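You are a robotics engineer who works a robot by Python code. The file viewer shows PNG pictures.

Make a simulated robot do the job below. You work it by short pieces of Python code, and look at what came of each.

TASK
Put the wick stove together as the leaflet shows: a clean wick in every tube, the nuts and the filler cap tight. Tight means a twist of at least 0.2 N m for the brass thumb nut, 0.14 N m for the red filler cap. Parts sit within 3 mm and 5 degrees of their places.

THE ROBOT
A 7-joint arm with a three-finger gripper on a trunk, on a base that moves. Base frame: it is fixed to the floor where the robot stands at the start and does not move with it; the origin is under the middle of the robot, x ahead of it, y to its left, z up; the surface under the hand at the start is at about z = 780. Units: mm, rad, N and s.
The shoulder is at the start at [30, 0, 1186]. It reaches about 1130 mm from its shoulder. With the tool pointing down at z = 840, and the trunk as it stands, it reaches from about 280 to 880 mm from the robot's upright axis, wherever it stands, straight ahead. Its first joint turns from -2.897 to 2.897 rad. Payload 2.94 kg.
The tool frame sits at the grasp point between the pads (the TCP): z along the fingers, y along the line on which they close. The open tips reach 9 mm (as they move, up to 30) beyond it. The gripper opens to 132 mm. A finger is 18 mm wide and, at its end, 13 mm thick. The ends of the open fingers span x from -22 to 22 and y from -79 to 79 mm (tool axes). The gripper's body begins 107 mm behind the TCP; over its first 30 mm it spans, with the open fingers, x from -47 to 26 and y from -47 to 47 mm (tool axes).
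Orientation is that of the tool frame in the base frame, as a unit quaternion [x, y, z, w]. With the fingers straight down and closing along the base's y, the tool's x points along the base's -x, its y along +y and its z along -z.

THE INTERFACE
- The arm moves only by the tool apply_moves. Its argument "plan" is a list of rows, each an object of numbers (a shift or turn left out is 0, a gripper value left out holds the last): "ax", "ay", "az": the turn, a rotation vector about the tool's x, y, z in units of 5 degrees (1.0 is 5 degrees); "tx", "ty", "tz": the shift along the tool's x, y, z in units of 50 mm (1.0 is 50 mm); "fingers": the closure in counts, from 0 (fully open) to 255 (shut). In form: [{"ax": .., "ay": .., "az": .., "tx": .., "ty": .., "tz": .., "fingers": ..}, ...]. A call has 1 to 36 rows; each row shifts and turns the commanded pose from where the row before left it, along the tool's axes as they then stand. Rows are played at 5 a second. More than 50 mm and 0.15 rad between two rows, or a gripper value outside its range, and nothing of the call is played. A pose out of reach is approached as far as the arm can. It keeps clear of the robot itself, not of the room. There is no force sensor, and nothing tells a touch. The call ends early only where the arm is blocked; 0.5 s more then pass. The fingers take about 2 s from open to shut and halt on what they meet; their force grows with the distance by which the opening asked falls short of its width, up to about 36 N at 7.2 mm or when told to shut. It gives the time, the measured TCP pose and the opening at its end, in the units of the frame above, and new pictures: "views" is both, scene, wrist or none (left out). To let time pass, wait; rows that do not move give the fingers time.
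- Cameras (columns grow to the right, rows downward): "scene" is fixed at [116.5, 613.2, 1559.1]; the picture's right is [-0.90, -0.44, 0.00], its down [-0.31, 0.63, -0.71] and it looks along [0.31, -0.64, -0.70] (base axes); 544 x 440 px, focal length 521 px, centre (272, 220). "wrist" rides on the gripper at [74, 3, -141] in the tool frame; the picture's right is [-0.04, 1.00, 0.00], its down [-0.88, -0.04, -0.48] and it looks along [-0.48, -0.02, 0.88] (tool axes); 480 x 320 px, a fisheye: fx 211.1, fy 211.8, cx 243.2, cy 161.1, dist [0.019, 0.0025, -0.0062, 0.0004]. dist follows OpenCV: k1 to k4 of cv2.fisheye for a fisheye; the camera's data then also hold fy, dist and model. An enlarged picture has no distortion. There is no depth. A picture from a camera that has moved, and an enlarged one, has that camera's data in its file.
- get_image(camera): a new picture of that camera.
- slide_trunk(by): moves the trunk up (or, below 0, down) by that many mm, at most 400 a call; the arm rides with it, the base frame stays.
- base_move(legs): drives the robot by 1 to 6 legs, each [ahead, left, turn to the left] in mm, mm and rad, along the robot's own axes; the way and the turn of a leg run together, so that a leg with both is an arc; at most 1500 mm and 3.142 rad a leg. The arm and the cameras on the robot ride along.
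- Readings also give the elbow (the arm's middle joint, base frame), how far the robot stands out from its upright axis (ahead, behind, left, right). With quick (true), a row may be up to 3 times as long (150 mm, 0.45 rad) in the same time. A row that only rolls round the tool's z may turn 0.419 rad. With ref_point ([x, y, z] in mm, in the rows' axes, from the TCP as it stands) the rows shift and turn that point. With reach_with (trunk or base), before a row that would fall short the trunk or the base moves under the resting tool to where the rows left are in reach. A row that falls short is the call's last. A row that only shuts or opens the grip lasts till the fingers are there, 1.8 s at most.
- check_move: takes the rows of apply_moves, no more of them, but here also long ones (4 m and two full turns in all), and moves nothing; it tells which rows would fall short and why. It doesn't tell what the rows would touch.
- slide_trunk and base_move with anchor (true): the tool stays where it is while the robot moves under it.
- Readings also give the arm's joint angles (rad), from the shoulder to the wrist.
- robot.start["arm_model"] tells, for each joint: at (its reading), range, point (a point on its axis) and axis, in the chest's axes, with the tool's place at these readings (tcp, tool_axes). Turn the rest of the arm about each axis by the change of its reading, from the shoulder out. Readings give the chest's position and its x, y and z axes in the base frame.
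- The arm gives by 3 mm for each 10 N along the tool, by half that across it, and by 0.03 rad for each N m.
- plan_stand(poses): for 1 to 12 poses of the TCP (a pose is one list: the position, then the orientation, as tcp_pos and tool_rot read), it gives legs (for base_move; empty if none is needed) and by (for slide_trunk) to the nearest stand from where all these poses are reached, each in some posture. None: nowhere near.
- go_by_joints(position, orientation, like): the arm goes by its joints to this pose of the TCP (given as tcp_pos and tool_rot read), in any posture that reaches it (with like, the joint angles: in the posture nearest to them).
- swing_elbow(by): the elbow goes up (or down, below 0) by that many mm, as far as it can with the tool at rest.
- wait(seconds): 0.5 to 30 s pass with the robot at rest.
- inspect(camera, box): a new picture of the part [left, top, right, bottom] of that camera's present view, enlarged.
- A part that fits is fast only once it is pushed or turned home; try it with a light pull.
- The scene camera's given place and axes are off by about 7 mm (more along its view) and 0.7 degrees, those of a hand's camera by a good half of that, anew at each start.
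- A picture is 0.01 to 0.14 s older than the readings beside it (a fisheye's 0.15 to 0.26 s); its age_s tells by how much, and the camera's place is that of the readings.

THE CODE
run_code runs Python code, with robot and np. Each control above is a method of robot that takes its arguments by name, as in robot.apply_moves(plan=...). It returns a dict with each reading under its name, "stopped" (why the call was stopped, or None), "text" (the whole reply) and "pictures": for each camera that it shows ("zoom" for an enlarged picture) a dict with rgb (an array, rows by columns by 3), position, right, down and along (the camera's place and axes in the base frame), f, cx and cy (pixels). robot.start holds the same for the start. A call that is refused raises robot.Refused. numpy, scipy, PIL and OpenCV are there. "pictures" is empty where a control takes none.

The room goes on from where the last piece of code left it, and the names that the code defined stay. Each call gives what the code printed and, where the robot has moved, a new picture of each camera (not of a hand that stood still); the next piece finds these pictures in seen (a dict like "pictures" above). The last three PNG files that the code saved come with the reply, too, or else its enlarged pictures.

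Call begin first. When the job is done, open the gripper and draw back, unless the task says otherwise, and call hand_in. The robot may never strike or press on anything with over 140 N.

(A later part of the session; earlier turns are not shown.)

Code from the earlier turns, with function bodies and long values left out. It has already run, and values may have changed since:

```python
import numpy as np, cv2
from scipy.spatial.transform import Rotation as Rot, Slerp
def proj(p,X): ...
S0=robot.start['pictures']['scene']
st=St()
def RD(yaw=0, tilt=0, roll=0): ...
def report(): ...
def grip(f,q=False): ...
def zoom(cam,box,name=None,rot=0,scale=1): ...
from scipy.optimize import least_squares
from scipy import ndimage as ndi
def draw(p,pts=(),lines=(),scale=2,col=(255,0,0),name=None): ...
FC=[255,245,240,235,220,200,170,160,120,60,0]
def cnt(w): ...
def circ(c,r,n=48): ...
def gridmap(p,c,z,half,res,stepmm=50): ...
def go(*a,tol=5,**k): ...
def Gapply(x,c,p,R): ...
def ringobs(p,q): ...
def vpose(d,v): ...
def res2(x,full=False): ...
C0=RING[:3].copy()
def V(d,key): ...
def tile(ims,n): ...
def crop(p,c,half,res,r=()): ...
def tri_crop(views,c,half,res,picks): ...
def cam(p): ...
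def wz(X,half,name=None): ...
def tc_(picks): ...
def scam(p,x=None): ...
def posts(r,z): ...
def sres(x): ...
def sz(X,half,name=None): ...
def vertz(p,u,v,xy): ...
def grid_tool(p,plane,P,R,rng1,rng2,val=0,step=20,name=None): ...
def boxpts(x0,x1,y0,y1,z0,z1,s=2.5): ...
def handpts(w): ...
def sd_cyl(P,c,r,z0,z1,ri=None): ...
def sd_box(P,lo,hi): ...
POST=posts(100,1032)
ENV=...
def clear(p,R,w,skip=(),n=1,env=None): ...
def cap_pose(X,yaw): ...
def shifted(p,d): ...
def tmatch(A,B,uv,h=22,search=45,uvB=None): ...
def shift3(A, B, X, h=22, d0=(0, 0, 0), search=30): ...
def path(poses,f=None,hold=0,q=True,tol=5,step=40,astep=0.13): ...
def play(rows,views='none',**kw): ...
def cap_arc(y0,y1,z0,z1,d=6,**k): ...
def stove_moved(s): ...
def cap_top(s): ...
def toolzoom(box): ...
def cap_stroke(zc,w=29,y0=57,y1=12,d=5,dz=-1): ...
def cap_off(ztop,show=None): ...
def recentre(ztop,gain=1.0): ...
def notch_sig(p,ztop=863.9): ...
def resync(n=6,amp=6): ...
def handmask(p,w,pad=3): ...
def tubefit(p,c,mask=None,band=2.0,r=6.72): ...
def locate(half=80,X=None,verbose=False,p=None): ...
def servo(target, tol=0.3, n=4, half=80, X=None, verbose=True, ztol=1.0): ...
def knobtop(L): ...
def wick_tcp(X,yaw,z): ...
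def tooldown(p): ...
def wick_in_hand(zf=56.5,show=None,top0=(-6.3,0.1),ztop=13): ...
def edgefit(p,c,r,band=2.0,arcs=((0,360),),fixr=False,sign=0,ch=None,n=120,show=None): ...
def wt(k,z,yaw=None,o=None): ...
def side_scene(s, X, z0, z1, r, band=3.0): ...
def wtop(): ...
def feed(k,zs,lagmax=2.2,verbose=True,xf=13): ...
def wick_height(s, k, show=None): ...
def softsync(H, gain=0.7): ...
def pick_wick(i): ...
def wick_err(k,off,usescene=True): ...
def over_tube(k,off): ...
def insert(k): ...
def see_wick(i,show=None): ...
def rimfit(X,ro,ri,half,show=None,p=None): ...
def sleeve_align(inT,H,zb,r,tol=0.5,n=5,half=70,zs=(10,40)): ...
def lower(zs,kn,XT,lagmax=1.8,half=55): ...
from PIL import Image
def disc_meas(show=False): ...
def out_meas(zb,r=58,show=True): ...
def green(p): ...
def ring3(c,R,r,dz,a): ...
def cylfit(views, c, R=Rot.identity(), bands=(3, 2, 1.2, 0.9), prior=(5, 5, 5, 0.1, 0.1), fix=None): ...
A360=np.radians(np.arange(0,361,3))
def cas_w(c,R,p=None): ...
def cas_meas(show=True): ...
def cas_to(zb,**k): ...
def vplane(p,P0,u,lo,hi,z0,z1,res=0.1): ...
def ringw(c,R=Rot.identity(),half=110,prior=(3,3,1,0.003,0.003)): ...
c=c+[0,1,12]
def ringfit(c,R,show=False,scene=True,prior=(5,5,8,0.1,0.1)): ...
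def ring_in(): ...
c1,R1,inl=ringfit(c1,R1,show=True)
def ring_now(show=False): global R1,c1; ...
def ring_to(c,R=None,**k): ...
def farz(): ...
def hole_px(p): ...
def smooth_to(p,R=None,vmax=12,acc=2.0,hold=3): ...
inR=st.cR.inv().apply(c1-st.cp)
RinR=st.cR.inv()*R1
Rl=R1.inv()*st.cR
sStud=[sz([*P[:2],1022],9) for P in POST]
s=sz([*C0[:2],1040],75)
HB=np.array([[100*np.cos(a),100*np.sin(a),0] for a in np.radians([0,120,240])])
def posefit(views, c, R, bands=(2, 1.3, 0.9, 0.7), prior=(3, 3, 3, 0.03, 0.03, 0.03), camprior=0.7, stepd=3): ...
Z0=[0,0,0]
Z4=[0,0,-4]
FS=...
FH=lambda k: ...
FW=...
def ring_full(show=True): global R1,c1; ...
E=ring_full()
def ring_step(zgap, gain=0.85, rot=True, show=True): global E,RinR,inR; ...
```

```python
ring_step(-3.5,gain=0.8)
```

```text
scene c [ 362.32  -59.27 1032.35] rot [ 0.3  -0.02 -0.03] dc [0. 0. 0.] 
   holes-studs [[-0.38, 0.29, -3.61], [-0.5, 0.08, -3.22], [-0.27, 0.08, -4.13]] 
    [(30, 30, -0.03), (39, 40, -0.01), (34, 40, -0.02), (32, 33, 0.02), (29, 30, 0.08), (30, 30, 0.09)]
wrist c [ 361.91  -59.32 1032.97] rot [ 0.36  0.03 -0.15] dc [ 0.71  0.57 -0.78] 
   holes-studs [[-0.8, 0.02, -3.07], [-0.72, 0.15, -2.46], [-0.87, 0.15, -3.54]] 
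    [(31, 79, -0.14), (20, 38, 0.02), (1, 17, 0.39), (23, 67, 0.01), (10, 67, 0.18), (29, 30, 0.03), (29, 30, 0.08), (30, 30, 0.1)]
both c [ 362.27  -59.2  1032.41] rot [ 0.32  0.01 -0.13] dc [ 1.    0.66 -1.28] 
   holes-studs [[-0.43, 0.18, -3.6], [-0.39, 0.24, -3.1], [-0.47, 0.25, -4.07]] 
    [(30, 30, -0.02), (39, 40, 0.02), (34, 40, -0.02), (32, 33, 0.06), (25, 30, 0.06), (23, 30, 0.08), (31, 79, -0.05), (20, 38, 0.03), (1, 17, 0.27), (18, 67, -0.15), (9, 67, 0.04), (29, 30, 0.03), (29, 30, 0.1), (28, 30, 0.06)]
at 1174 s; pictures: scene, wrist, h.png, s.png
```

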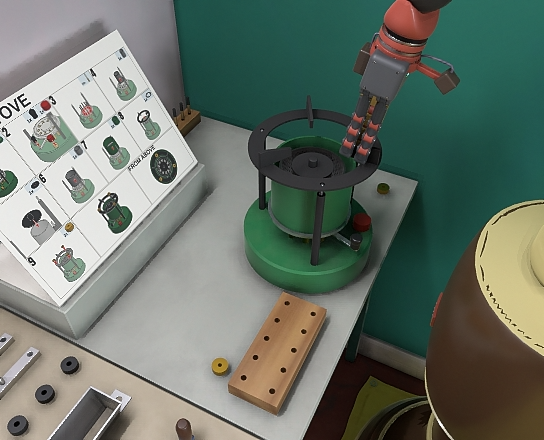

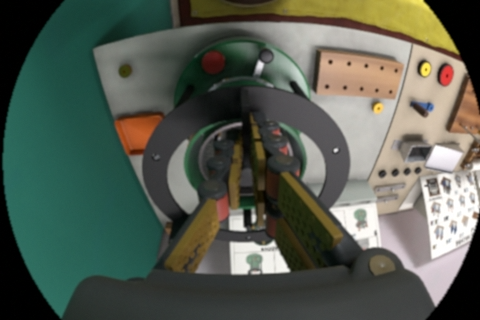

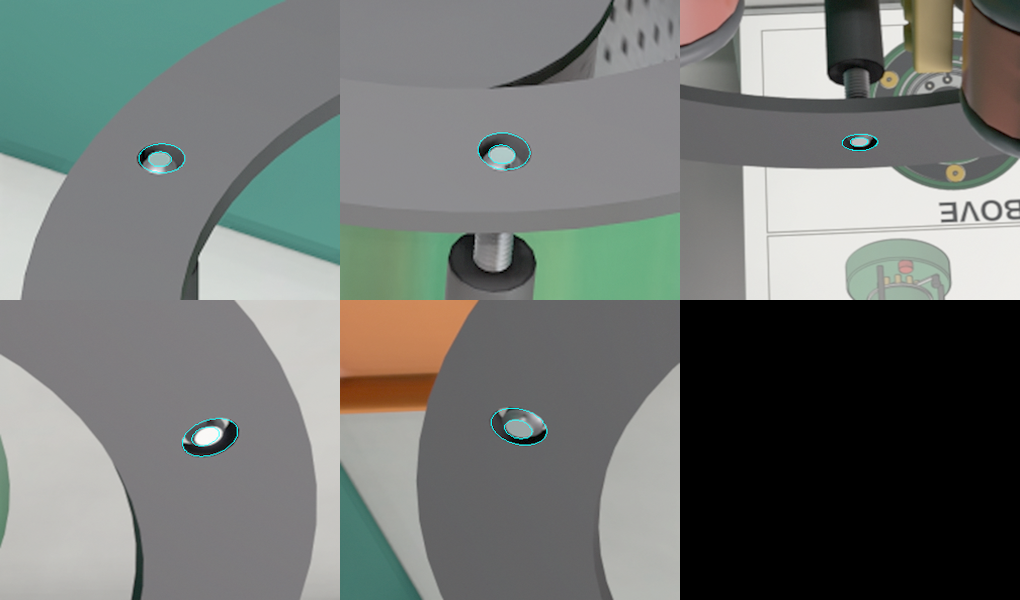

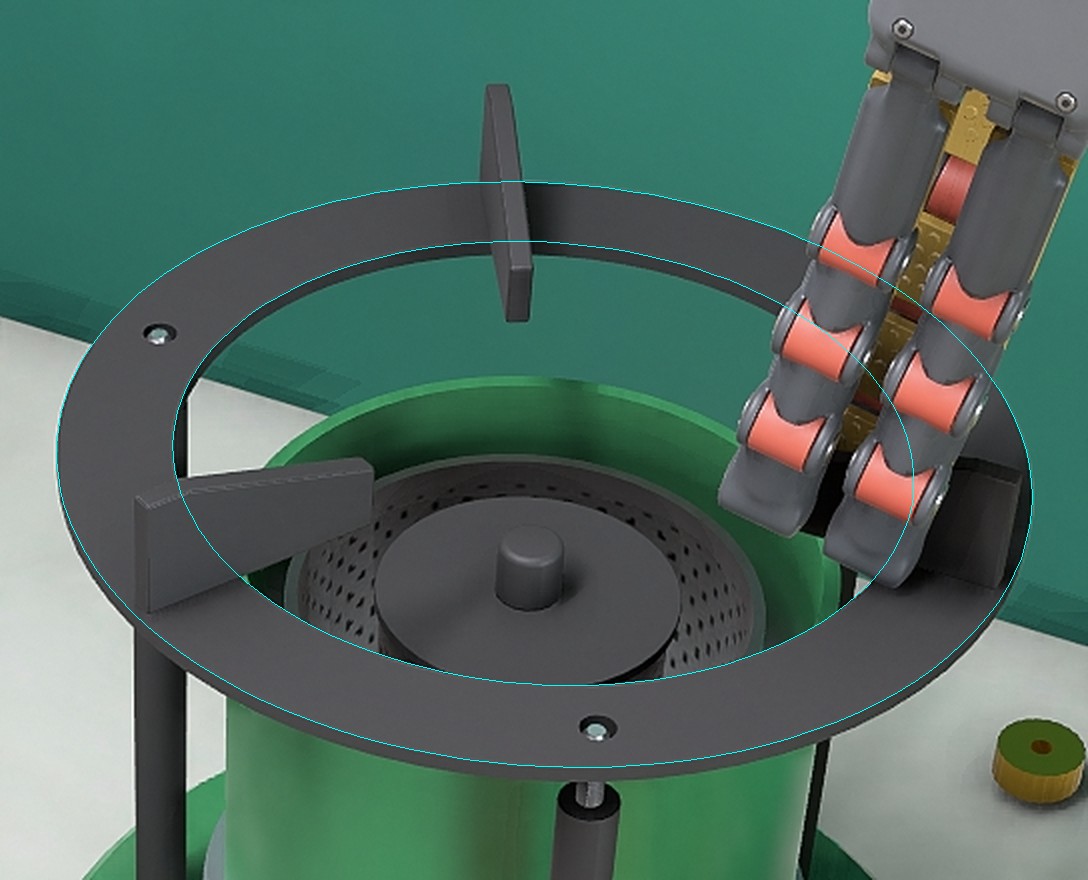

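```python
ring_step(-13,gain=0.6,show=False)
ring_step(-20.3,gain=0.5);report()
```

```text
scene c [ 362.24  -59.69 1022.88] rot [0.29 0.01 0.02] dc [0. 0. 0.] 
   holes-studs [[-0.47, -0.07, -13.13], [-0.65, -0.38, -12.67], [-0.29, -0.38, -13.55]] 
    [(29, 30, -0.02), (38, 40, -0.01), (36, 40, -0.03), (33, 33, 0.06), (19, 30, 0.02), (16, 30, 0.09)]
wrist c [ 361.71  -59.38 1023.05] rot [0.32 0.01 0.01] dc [ 0.33  0.36 -1.23] 
   holes-studs [[-0.99, 0.24, -12.96], [-1.16, -0.06, -12.47], [-0.82, -0.06, -13.42]] 
    [(23, 79, -0.13), (25, 38, 0.03), (2, 17, 0.04), (20, 67, -0.05), (10, 67, 0.16), (16, 30, -0.04), (23, 30, 0.08), (17, 30, 0.03)]
both c [ 362.13  -59.42 1023.11] rot [0.31 0.02 0.01] dc [ 0.7   0.31 -1.13] 
   holes-studs [[-0.58, 0.19, -12.93], [-0.75, -0.1, -12.41], [-0.41, -0.1, -13.35]] 
    [(29, 30, -0.05), (38, 40, -0.03), (36, 40, -0.02), (33, 33, 0.03), (20, 30, 0.0), (17, 30, 0.06), (22, 79, -0.11), (24, 38, 0.07), (2, 17, 0.11), (20, 67, -0.12), (9, 67, 0.16), (17, 30, -0.07), (23, 30, 0.09), (17, 30, 0.03)]
scene c [ 362.78  -59.4  1015.97] rot [-0.06 -0.11  0.04] dc [0. 0. 0.] 
   holes-studs [[0.08, 0.24, -19.84], [-0.13, -0.13, -20.22], [0.29, -0.13, -20.03]] 
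    [(29, 30, -0.03), (39, 40, -0.02), (33, 40, -0.02), (32, 33, 0.06), (18, 30, 0.01), (21, 30, 0.05)]
wrist c [ 362.53  -59.13 1016.41] rot [ 0.01 -0.26 -0.08] dc [ 0.65  0.76 -0.63] 
   holes-studs [[-0.16, 0.31, -19.14], [-0.2, 0.24, -19.8], [-0.12, 0.24, -19.83]] 
    [(28, 79, -0.06), (27, 38, 0.02), (3, 17, 0.2), (15, 67, -0.04), (10, 67, 0.12), (20, 30, 0.04), (20, 30, 0.02), (20, 30, -0.08)]
both c [ 362.74  -59.3  1016.05] rot [-0.02 -0.15 -0.07] dc [ 0.85  0.6  -1.06] 
   holes-studs [[0.04, 0.15, -19.7], [-0.0, 0.07, -20.12], [0.09, 0.07, -20.05]] 
    [(29, 30, -0.06), (39, 40, -0.02), (36, 40, -0.0), (32, 33, 0.03), (18, 30, 0.04), (14, 30, 0.04), (29, 79, -0.1), (23, 38, 0.03), (0, 17, 0.28), (13, 67, -0.11), (7, 67, 0.23), (20, 30, 0.01), (19, 30, 0.02), (18, 30, 0.03)]
t=1177.4 p=[ 288.2  -59.8 1046.4] err=[ 0.97  0.54 -1.2 ] rerr=[-0.08 -0.03 -0.07] w=5.9 q=[ 0.21 -0.37  0.66  2.15  0.12  0.52 -0.31] stop=None
at 1177 s; pictures: scene, wrist, h.png, s.png
```

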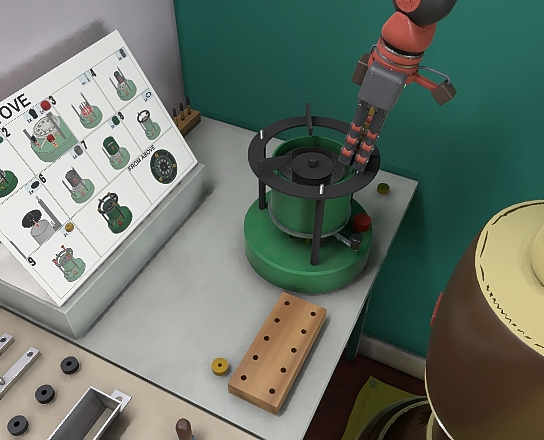

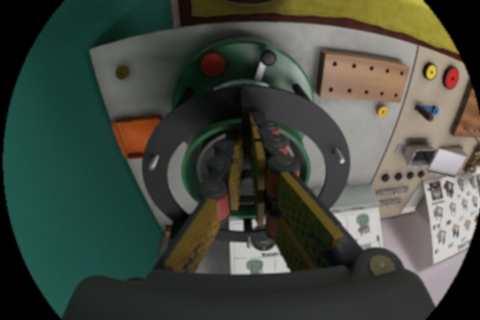

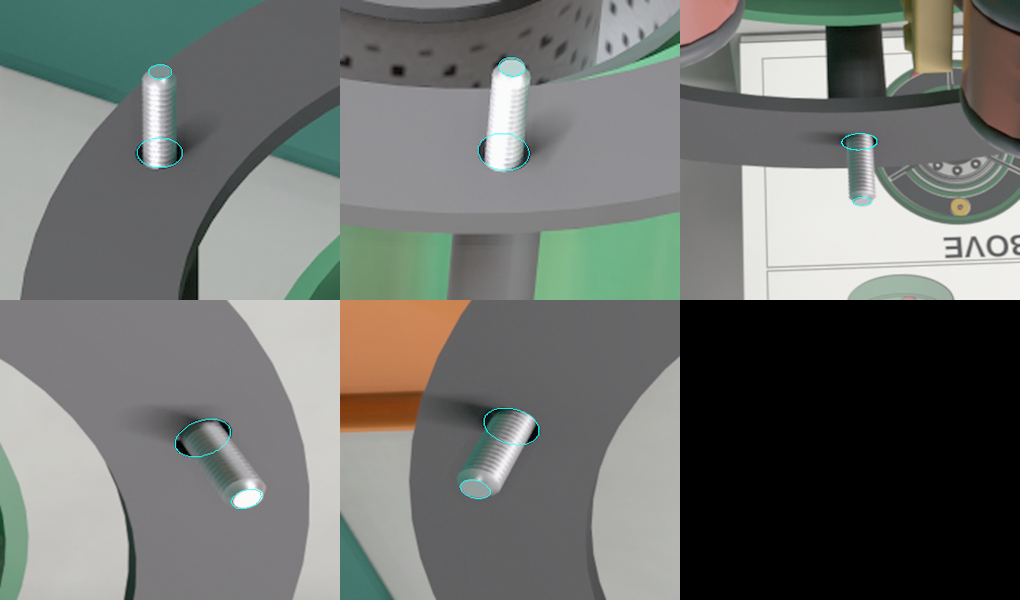

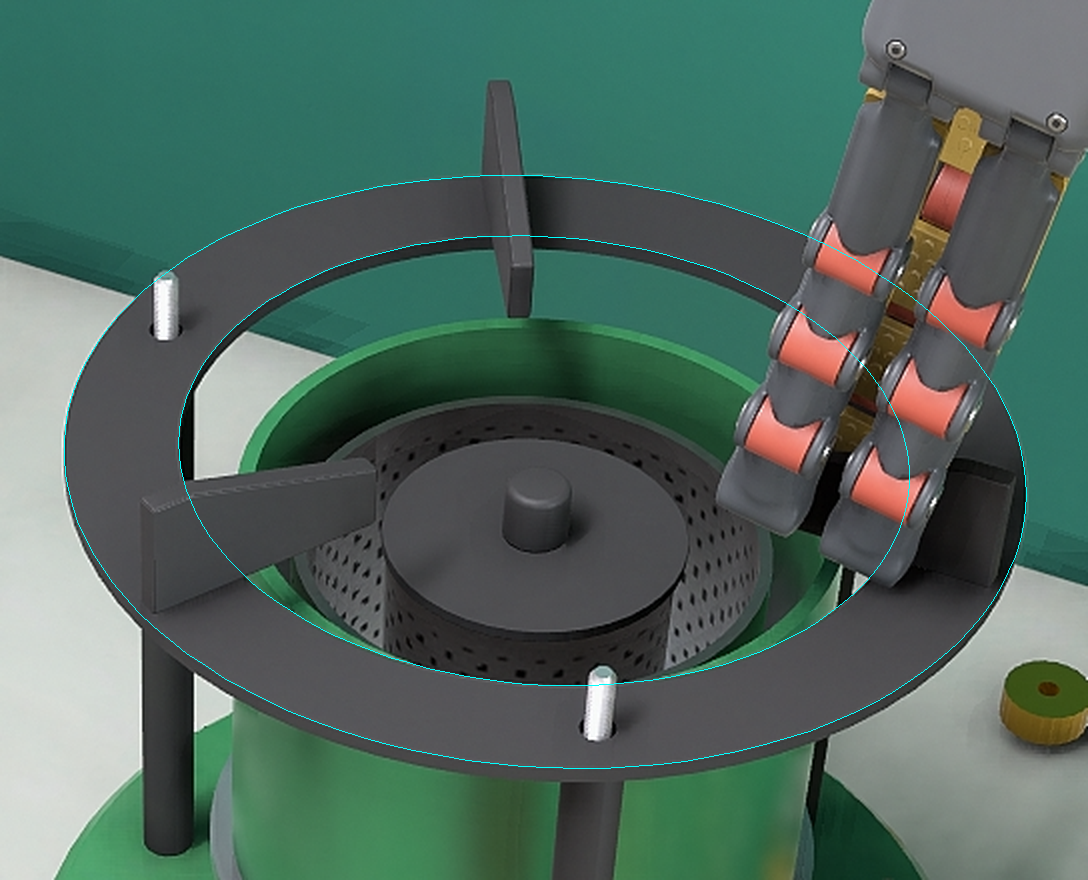

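```python
grip(cnt(9.5));go(st.cp+[0,0,3],q=True);grip(cnt(16),q=True)
go(st.cp+[0,0,50],step=10,q=True)
go([C0[0]+10,C0[1],1150],RD(0),step=25,q=True)
resync()
go([C0[0]+10,C0[1],1140],f=cnt(44),hold=5)
c=np.array([*C0[:2],1016.]);s=sz(c,75);sh=[sz(c+HB[k],10) for k in range(3)]
c1,R1,dc,inl=posefit([(s,FS,0)]+[(sh[k],FH(k),0) for k in range(3)],c,Rot.identity());print(c1,np.degrees(R1.as_rotvec()),inl)
draw(s,name='s.png');p=wz(c,90,'w.png')
sz([640,-40,930],32,'l.png')
```

```text
Traceback (most recent call last):
  File "code138", line 1, in <module>
    grip(cnt(9.5));go(st.cp+[0,0,3],q=True);grip(cnt(16),q=True)
         ~~~^^^^^
  File "code22", line 7, in cnt
    def cnt(w): return float(np.interp(w,FW,FC))
                             ~~~~~~~~~^^^^^^^^^
ValueError: setting an array element with a sequence. The requested array has an inhomogeneous shape after 2 dimensions. The detected shape was (5, 5) + inhomogeneous part.
at 1177 s; pictures: none, as the robot has not moved
```

```python
import linecache
FWr=FW
print(FC)
import re
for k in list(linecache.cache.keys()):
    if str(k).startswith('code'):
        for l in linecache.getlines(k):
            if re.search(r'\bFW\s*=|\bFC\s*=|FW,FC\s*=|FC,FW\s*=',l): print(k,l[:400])
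names=['FS','FH','FB','HB','Z0','Z4','E','B','RC','CG','HL','fin','piv','green','SL','inT','A360','z0','z1','z2','z3','R','c','v','o','s','p','L','X','u','e','n','N','r','q','w','R1','R2','R3','c1','c2','c3','p0','Rl','side']
import types
used={}
for nme,fn in list(globals().items()):
    if isinstance(fn,types.FunctionType) and fn.__code__.co_filename.startswith('code') and int(fn.__code__.co_filename[4:])<112:
        import dis
        def gl(co):
            S={i.argval for i in dis.get_instructions(co) if i.opname in('LOAD_GLOBAL','LOAD_NAME')}
            for cc_ in co.co_consts:
                if isinstance(cc_,types.CodeType): S|=gl(cc_)
            return S
        for g in gl(fn.__code__)&set(names+['FW']): used.setdefault(g,[]).append(nme)
print(used)
```

```text
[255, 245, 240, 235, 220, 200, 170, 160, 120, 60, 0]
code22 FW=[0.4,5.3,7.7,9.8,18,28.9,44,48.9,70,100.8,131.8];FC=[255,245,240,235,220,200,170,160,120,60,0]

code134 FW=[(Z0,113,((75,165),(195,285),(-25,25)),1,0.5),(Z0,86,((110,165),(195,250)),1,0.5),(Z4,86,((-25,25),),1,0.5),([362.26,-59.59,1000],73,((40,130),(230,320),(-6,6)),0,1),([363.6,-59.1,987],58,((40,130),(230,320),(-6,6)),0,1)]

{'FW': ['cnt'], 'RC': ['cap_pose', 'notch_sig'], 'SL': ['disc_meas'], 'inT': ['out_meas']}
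at 1177 s; pictures: none, as the robot has not moved
```

```python
FW=[0.4,5.3,7.7,9.8,18,28.9,44,48.9,70,100.8,131.8];print(cnt(9.5),cnt(16))
grip(cnt(9.5));go(st.cp+[0,0,3],q=True);grip(cnt(16),q=True)
go(st.cp+[0,0,50],step=10,q=True)
go([C0[0]+10,C0[1],1150],RD(0),step=25,q=True)
resync()
go([C0[0]+10,C0[1],1140],f=cnt(44),hold=5)
c=np.array([*C0[:2],1016.]);s=sz(c,75);sh=[sz(c+HB[k],10) for k in range(3)]
c1,R1,dc,inl=posefit([(s,FS,0)]+[(sh[k],FH(k),0) for k in range(3)],c,Rot.identity());print(c1,np.degrees(R1.as_rotvec()),inl)
draw(s,name='s.png');p=wz(c,90,'w.png')
```

```text
235.71428571428572 223.65853658536585
t=1178.2 p=[ 288.2  -60.7 1047.4] err=[ 0.97 -0.36 -0.2 ] rerr=[-0.08 -0.03 -0.07] w=10.1 q=[ 0.21 -0.37  0.66  2.14  0.12  0.52 -0.31] stop=None
resync [ 0.48  0.87 -1.68] [-0.19  0.    0.  ]
t=1189.5 p=[ 373.5  -60.5 1140. ] err=[ 0.8 -1.1  0. ] rerr=[0.11 0.11 0.  ] w=44.1 q=[ 0.14 -0.12  0.48  1.8   0.    0.98 -0.14] stop=None
[ 362.81  -59.47 1016.02] [-0.07 -0.04  0.07] [(26, 30, -0.03), (39, 40, -0.02), (33, 40, 0.01), (33, 33, 0.03), (19, 30, 0.02), (22, 30, 0.02), (18, 30, -0.07)]
at 1190 s; pictures: scene, wrist, s.png, w.png
```

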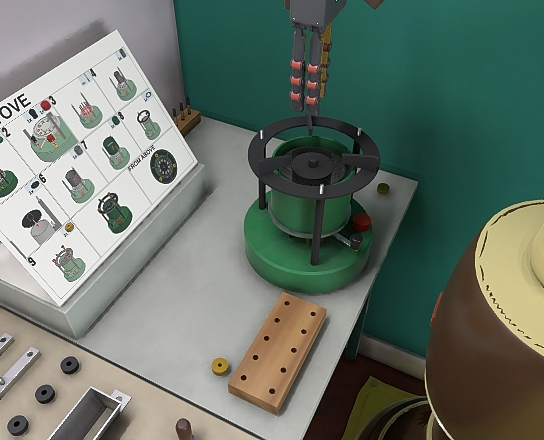

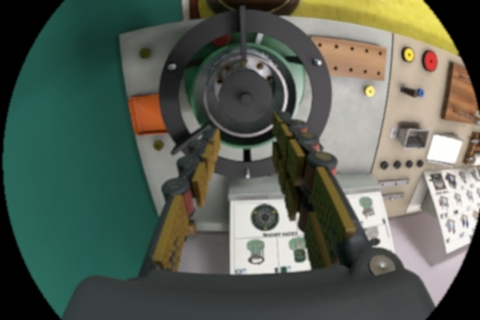

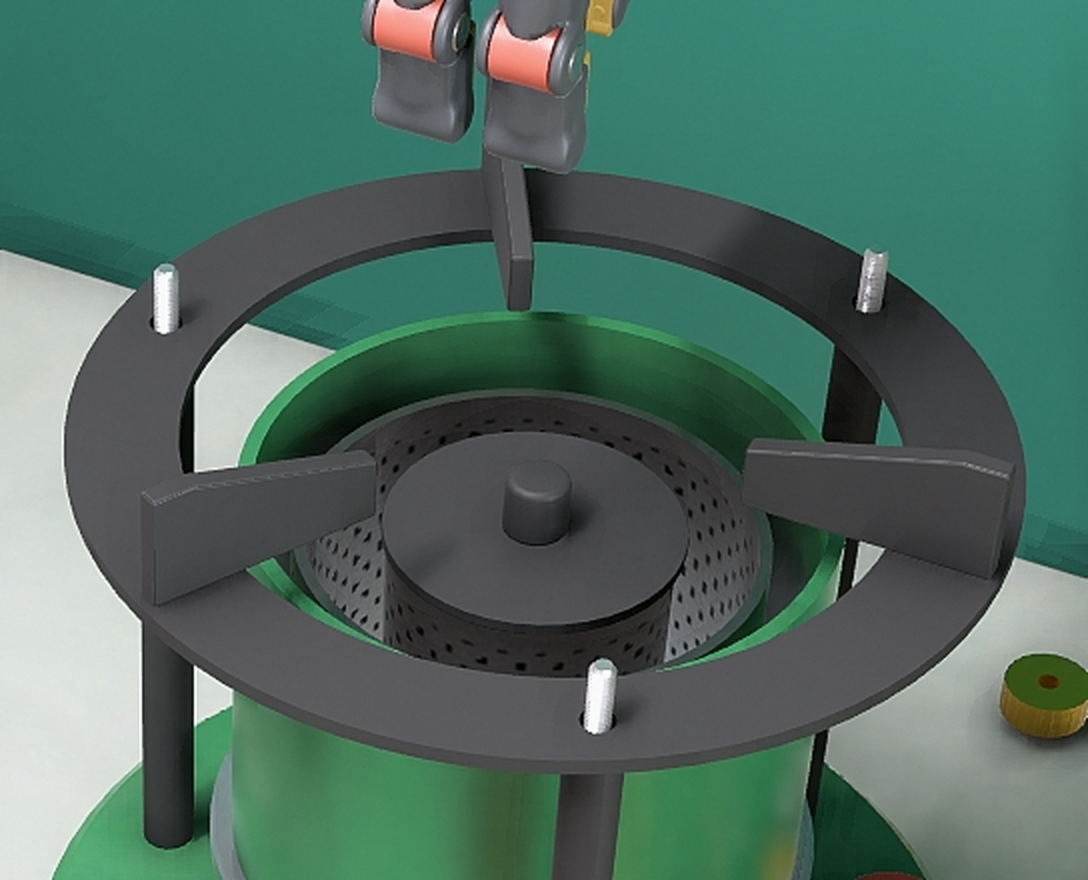

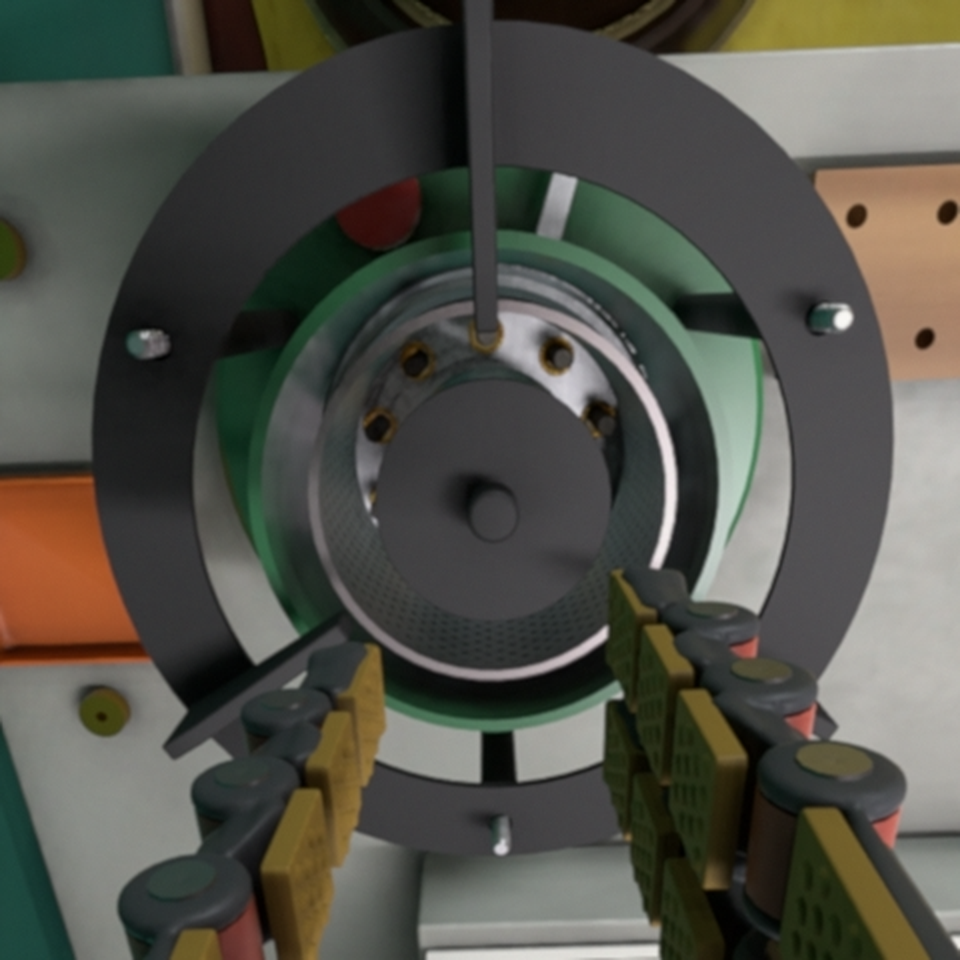

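```python
def sd_fin(P,a):
    d=P-np.array([*C0[:2],0]);u=d[:,0]*np.cos(a)+d[:,1]*np.sin(a);v=-d[:,0]*np.sin(a)+d[:,1]*np.cos(a)
    Q=np.stack([np.abs(u-82)-30,np.abs(v)-3,np.abs(P[:,2]-1031)-15],1);return np.linalg.norm(np.maximum(Q,0),axis=1)+np.minimum(Q.max(1),0)
ENV['ring']=lambda P:sd_cyl(P,C0,113,1012,1016,86)
ENV['fins']=lambda P:np.min([sd_fin(P,a) for a in np.radians([60,180,300])],0)
NUT=np.array([[378.4,256.3,793],[516,-296.3,793],[276.5,-292.9,793]])
for k in range(3):
    for y in (0,90,-90,180):
        print(k,y,clear(NUT[k]+[0,0,19],RD(y),42,n=2,skip=('table',)))
go([NUT[0][0],NUT[0][1],1130],step=35,q=True)
go([NUT[0][0],NUT[0][1],900],step=35,q=True)
resync()
go([NUT[0][0],NUT[0][1],850],step=20,hold=3)
p=wz(NUT[0],28);s=sz(NUT[0],14)
print(edgefit(p,NUT[0],15,band=2.5,show='w.png'),edgefit(p,NUT[0],3,band=1.5))
print(edgefit(s,NUT[0],15,band=2.5,show='s.png'),edgefit(s,NUT[0],3,band=1.5))
```

```text
0 0 [(7.4, 'pair', 'wblock'), (20.4, 'thumb', 'wblock')]
0 90 [(-3.1, 'pair', 'wblock'), (52.4, 'thumb', 'wblock')]
0 -90 [(-3.1, 'thumb', 'wblock'), (52.4, 'pair', 'wblock')]
0 180 [(7.4, 'pair', 'wblock'), (20.4, 'thumb', 'wblock')]
1 0 [(8.7, 'pair', 'tray'), (18.7, 'body', 'sidewall')]
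1 90 [(-27.3, 'cam', 'sidewall'), (-2.5, 'pair', 'tray')]
1 -90 [(-2.5, 'thumb', 'tray'), (18.7, 'body', 'sidewall')]
1 180 [(8.7, 'pair', 'tray'), (18.7, 'body', 'sidewall')]
2 0 [(22.1, 'body', 'sidewall'), (25.2, 'thumb', 'sidewall')]
2 90 [(-23.9, 'cam', 'sidewall'), (26.1, 'wrist', 'sidewall')]
2 -90 [(22.1, 'body', 'sidewall'), (26.2, 'wrist', 'sidewall')]
2 180 [(22.1, 'body', 'sidewall'), (25.2, 'pair', 'sidewall')]
resync [-1.    0.35  0.88] [0.04 0.13 0.  ]
t=1200.5 p=[379.9 257.8 848.4] err=[ 1.5  1.5 -1.6] rerr=[-0.23 -0.11  0.11] w=44.1 q=[-0.51  0.37  0.71  1.59 -0.01  0.47  0.52] stop=None
(array([377.67, 256.08, 793.  ]), 13.77, 0.98) (array([377.67, 256.08, 793.  ]), 3.42, 1.0)
(array([378.18, 256.3 , 793.  ]), 13.36, 0.49) (array([377.95, 256.1 , 793.  ]), 2.92, 0.55)
at 1201 s; pictures: scene, wrist, w.png, s.png
```

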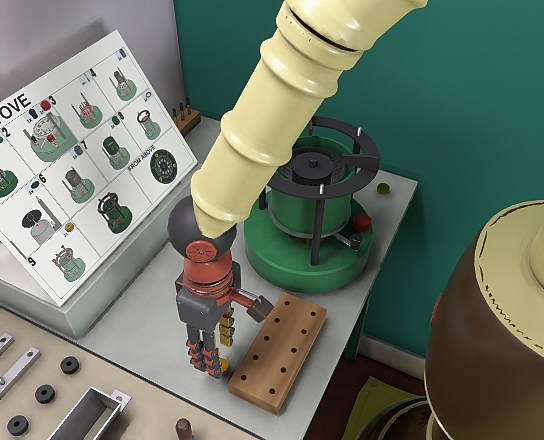

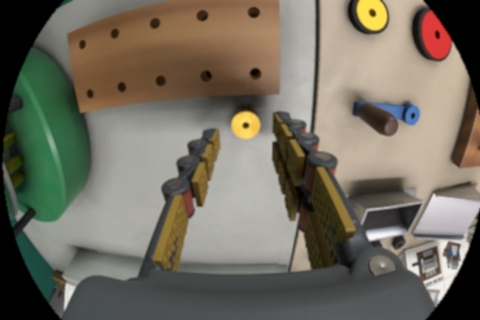

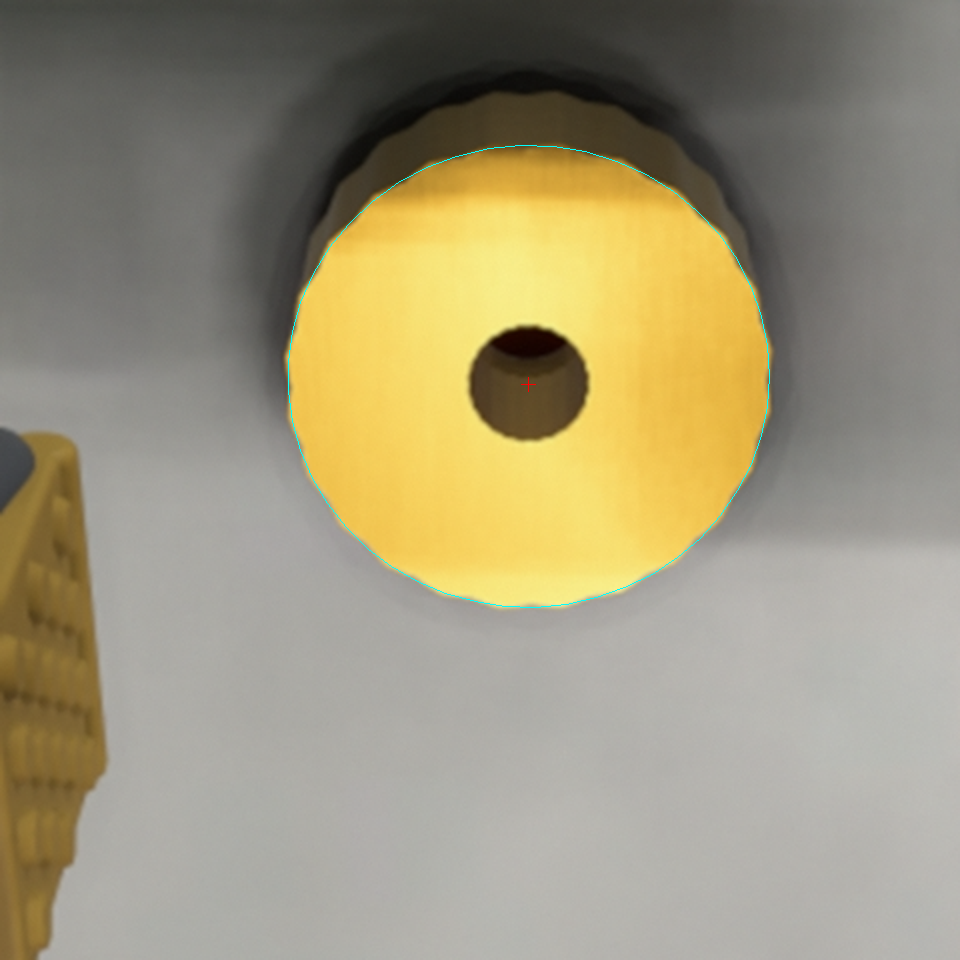

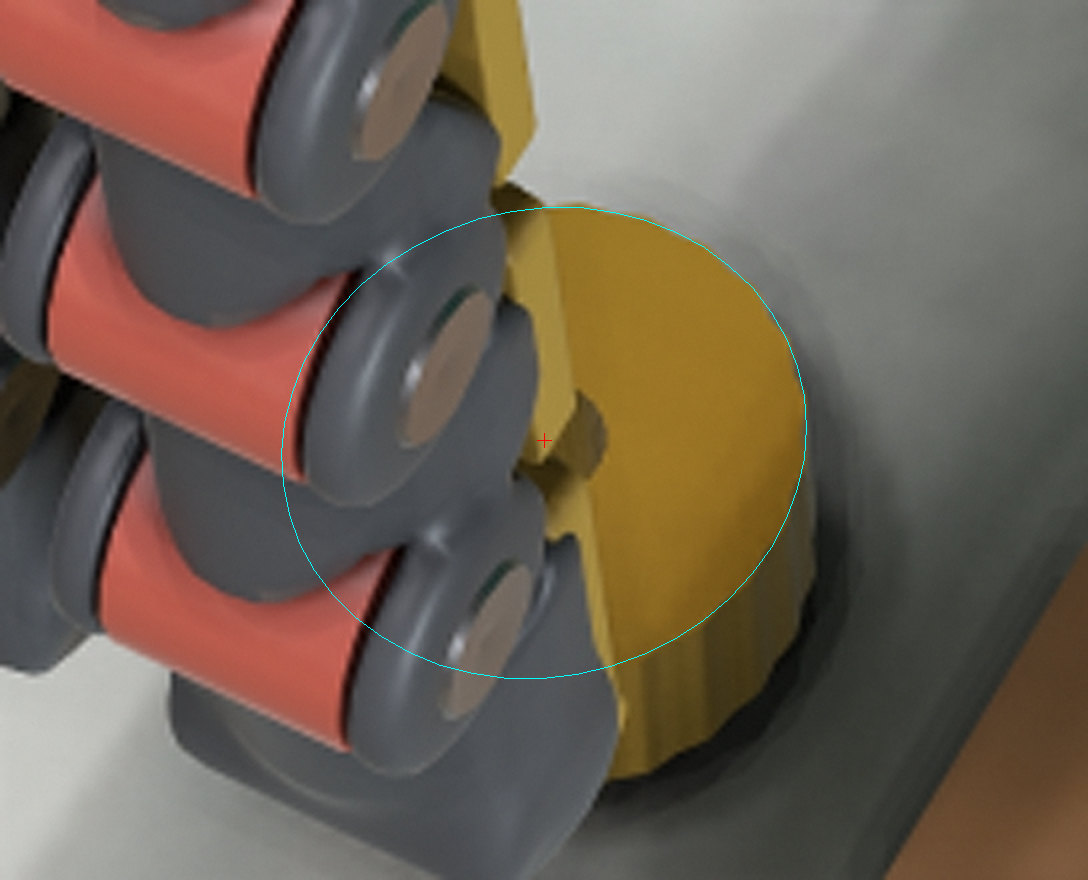

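```python
ims=[]
for k in (2,):
    s=sz(NUT[k]-[0,0,5],9);c,r,q=edgefit(s,NUT[k],13.8,band=2.5);print(c,r,q,edgefit(s,c,3.4,band=1.2))
    v=c-s['position'];side=np.cross(v,[0,0,1]);side/=np.linalg.norm(side);f=np.array([v[0],v[1],0])/np.hypot(*v[:2])
    ims.append(vplane(s,c-13.8*f,side,-20,20,770,812,0.06))
    draw(s,lines=[circ(c,13.8),circ(c-[0,0,13],13.8),circ(c-[0,0,11],13.8)],name='s.png')
ims[0].save('f.png')
zoom('scene',[48,218,88,288],'l.png',0,2);
print(edgefit(p,[377.67,256.08,780],13.8,band=2,arcs=((140,220),),fixr=True))
for z in (780,781,782,783): print(z,edgefit(p,[377.67,256.08,z],13.8,band=1.2,arcs=((140,220),),fixr=True,ch=(1,0,-1),sign=-1))
```

```text
[ 276.22 -292.75  793.  ] 13.55 0.97 (array([ 276.23, -292.77,  793.  ]), 3.38, 0.99)
(array([378.17, 256.06, 780.  ]), 13.8, 1.0)
780 (array([378.15, 256.08, 780.  ]), 13.8, 1.0)
781 (array([377.89, 256.08, 781.  ]), 13.8, 1.0)
782 (array([377.64, 256.07, 782.  ]), 13.8, 1.0)
783 (array([377.38, 256.07, 783.  ]), 13.8, 1.0)
at 1201 s; pictures: s.png, f.png, l.png
```

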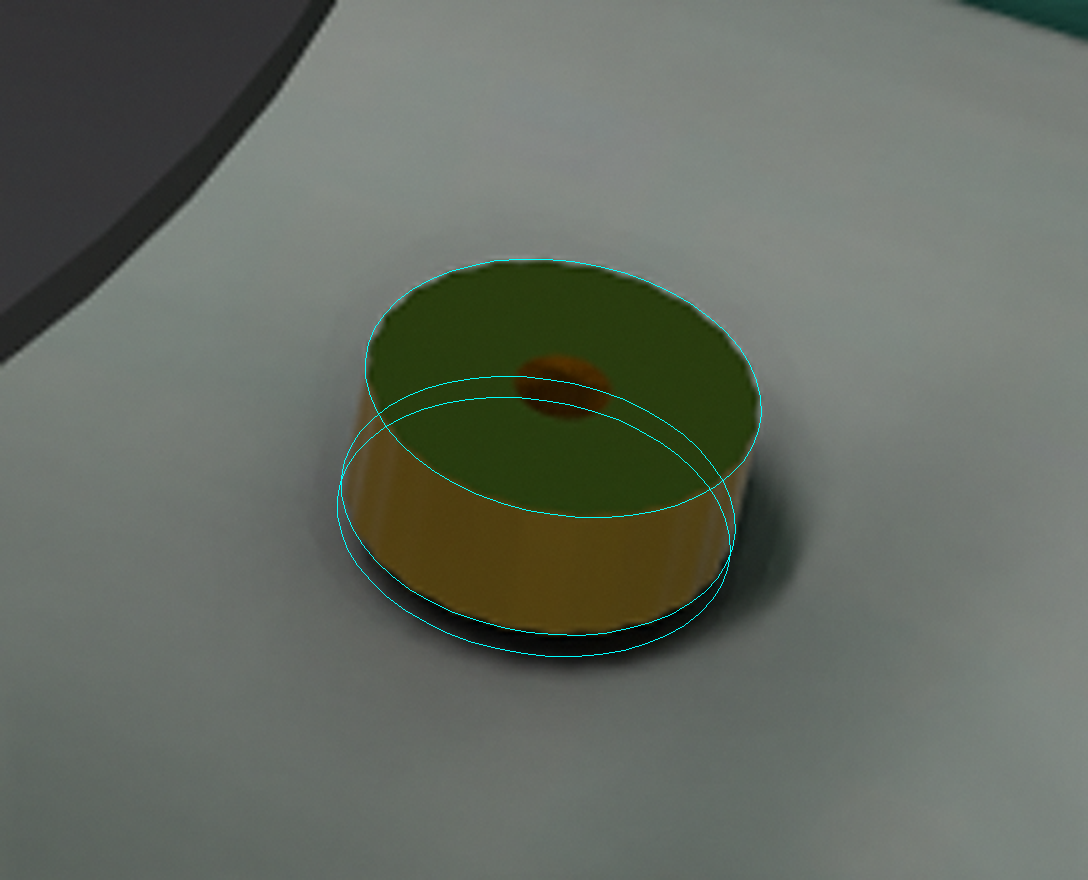

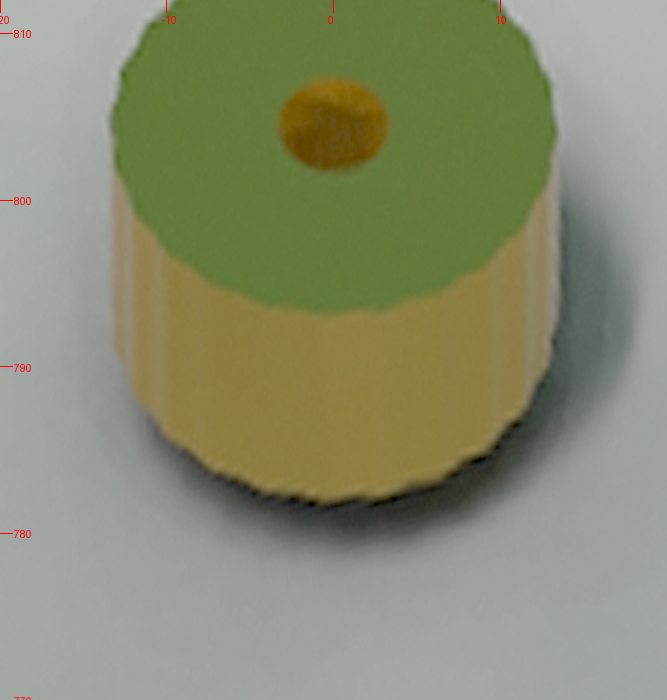

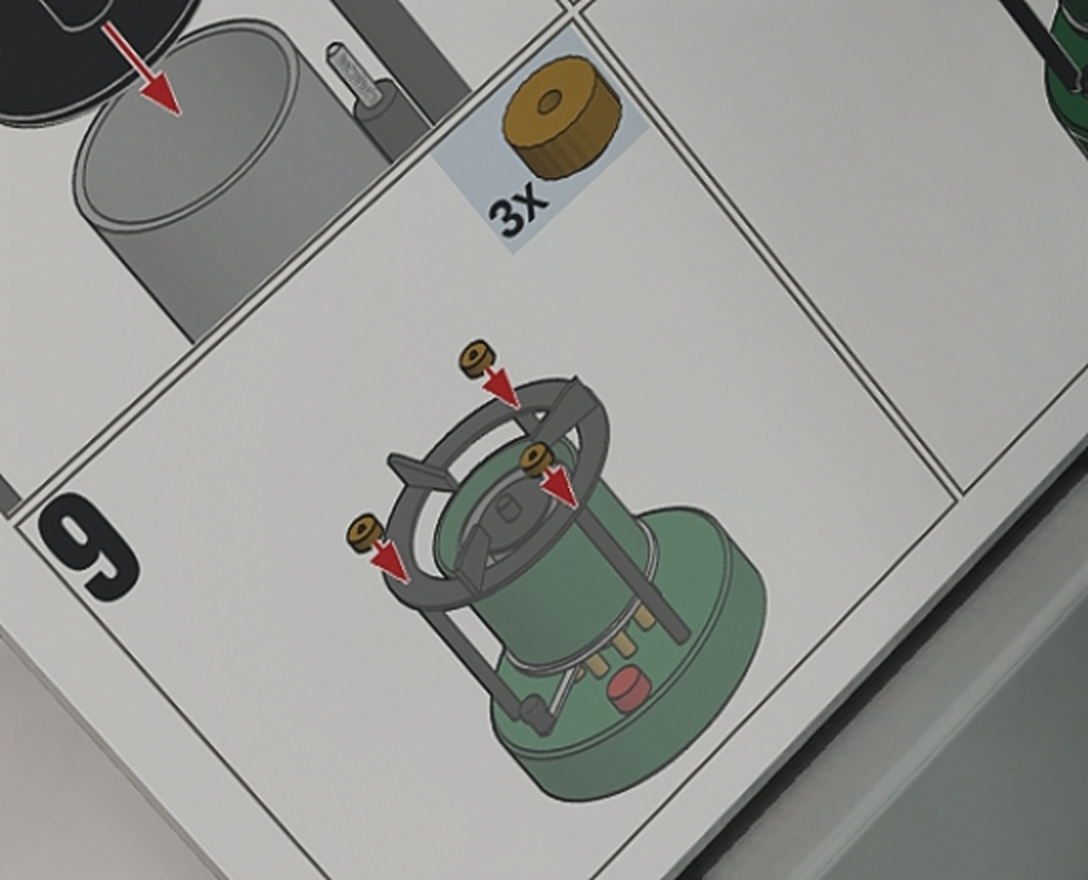

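```python
def nut_w(X,half=22,show=None,p=None):
    p=wz(X,half) if p is None else p
    c,r,q=edgefit(p,X,3.4,band=2.0);c,r,q=edgefit(p,c,r,band=0.8)
    # ribbed rim on the camera's side and opposite
    yaw=np.degrees(np.arctan2(*st.cR.apply([1,0,0])[[1,0]]))
    c2,r2,q2=edgefit(p,c,13.8,band=1.2,arcs=((yaw-45,yaw+45),(yaw+140,yaw+220)))
    if show: draw(p,lines=[circ(c,r),circ(c2,r2)],name=show)
    return c,r,q,c2,r2,q2
def pick_nut(X,zt=812.0):
    X=np.array(X,float)
    go([X[0],X[1],828],step=10,f=cnt(38),hold=3,q=True)
    o=nut_w(X);print(o);X=o[0]
    go([X[0],X[1]-0.25,zt],step=5,hold=3,q=True)
    o=nut_w(X);print(o,'off',o[0]-st.cp)
    if np.hypot(*(o[0]-st.cp-[0,0.25,0])[:2])>0.8:
        go([o[0][0],o[0][1]-0.25,zt],hold=2,q=True)
    grip(cnt(31),q=True);grip(cnt(20),q=True);play([{'tx':0}]*2)
    go(st.cp+[0,0,30],step=8,hold=3)
    o=nut_w(st.cp+[0,0.25,793-zt],show='w.png');inN=st.cR.inv().apply(o[0]-st.cp);print(o,'in tool',inN)
    return inN
inN=pick_nut([377.7,256.1,793])
s=sz(st.cp+st.cR.apply(inN),20,'s.png')
```

```text
(array([377.08, 257.25, 793.  ]), 3.42, 1.0, array([377.08, 257.25, 793.  ]), 13.72, 1.0)
(array([377.2 , 256.96, 793.  ]), 3.43, 1.0, array([377.2 , 256.97, 793.  ]), 13.73, 1.0) off [  0.11  -0.05 -19.  ]
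t=1207.3 p=[378.6 256.3 841.1] err=[ 1.52 -0.7  -0.9 ] rerr=[-0.11  0.11  0.11] w=25.6 q=[-0.51  0.38  0.71  1.58  0.    0.47  0.51] stop=None
(array([377.01, 257.03, 823.  ]), 3.43, 0.91, array([377.  , 257.03, 823.  ]), 13.71, 1.0) in tool [ 0.08  0.03 19.  ]
at 1207 s; pictures: scene, wrist, w.png, s.png
```

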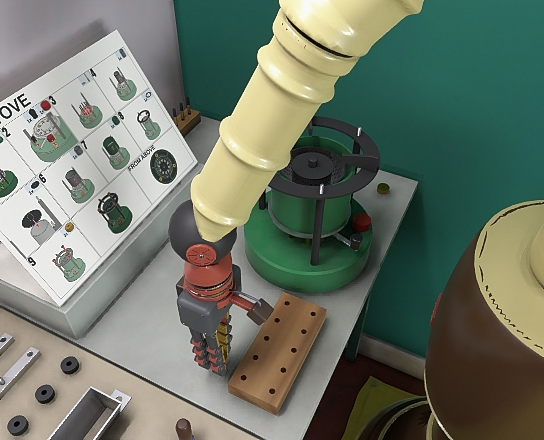

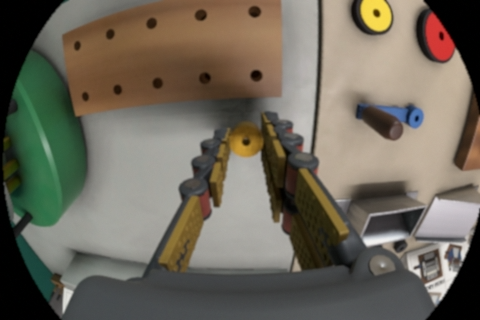

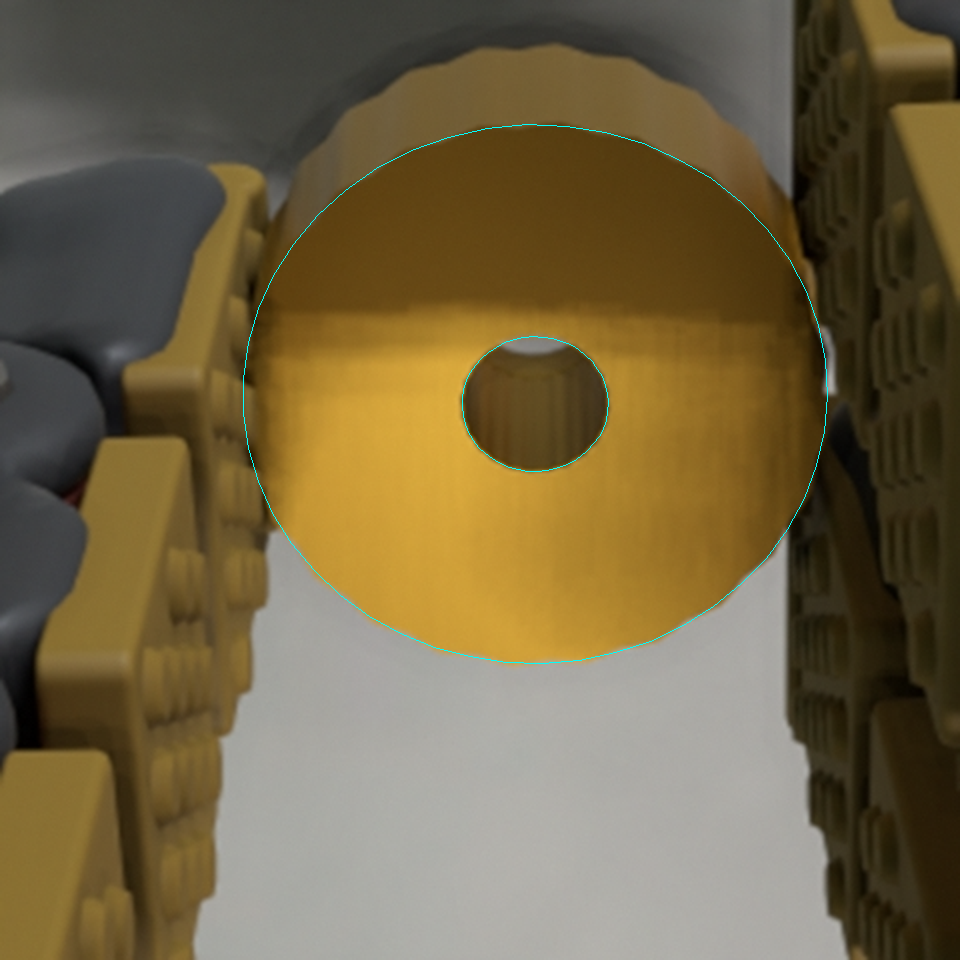

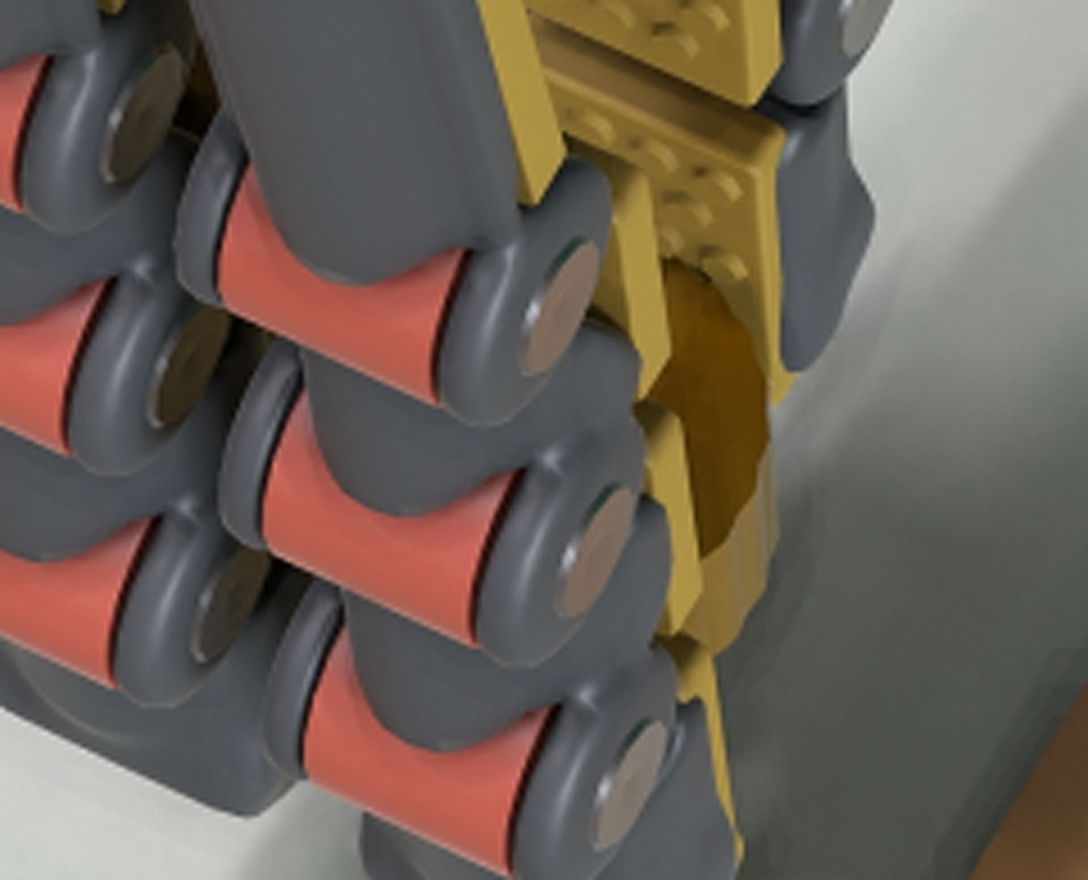

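```python
def az(k): v=np.array(S0['position'][:2] if 'position' in S0 else [116.5,613.2])-POST[k][:2];return np.degrees(np.arctan2(v[1],v[0]))
print([az(k) for k in range(3)])
for k in range(3):
    print(k,min(clear(np.array([*POST[k][:2],1048]),RD(y),38,skip=('ring','post0','post1','post2')) for y in range(-180,180,15)))
YAW=0
def yaw_to(y,p=None,hold=0,astep=0.14):
    global YAW
    p0=st.cp.copy();p=p0 if p is None else np.array(p,float);n=int(np.ceil(abs(y-YAW)/45)) or 1;Ra=st.cR
    path([(p0+(p-p0)*i/n,Rot.from_euler('z',(y-YAW)*i/n,degrees=True)*Ra) for i in range(1,n+1)],hold=hold,astep=astep);YAW=y
go([st.cp[0],st.cp[1],1130],step=35,q=True)
yaw_to(108,[*POST[1][:2],1125])
resync()
go([*POST[1][:2],1032+13+19+8],step=15,hold=3)
X=st.cp+st.cR.apply(inN)
s=sz(X-[0,0,15],16);p=wz(X,100)
draw(s,lines=[circ(X,13.7),circ(X,3.4),circ(X-[0,0,11],13.7),circ(POST[1],2)],name='s.png')
draw(p,lines=[circ(X,13.7),circ([362.8,-59.45,1016],113,120),circ([362.8,-59.45,1016],86,120),circ([362.26,-59.59,1000],73,120),circ([362.8,-59.1,989.8],37,120)],name='w.png')
```

```text
[np.float64(117.22984510235061), np.float64(108.52805896326652), np.float64(104.48083354372132)]
0 (18.1, 'pair', 'casing')
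1 (18.1, 'pair', 'casing')
2 (18.1, 'pair', 'casing')
resync [ 1.52 -0.47  0.35] [ 0.15 -0.18  0.14]
t=1219.1 p=[ 311.3   26.5 1071.4] err=[-1.56 -0.79 -0.6 ] rerr=[ 0.12 -0.23  0.14] w=25.6 q=[-0.07 -0.22  0.58  1.99  0.    0.79 -1.82] stop=None
at 1219 s; pictures: scene, wrist, s.png, w.png
```

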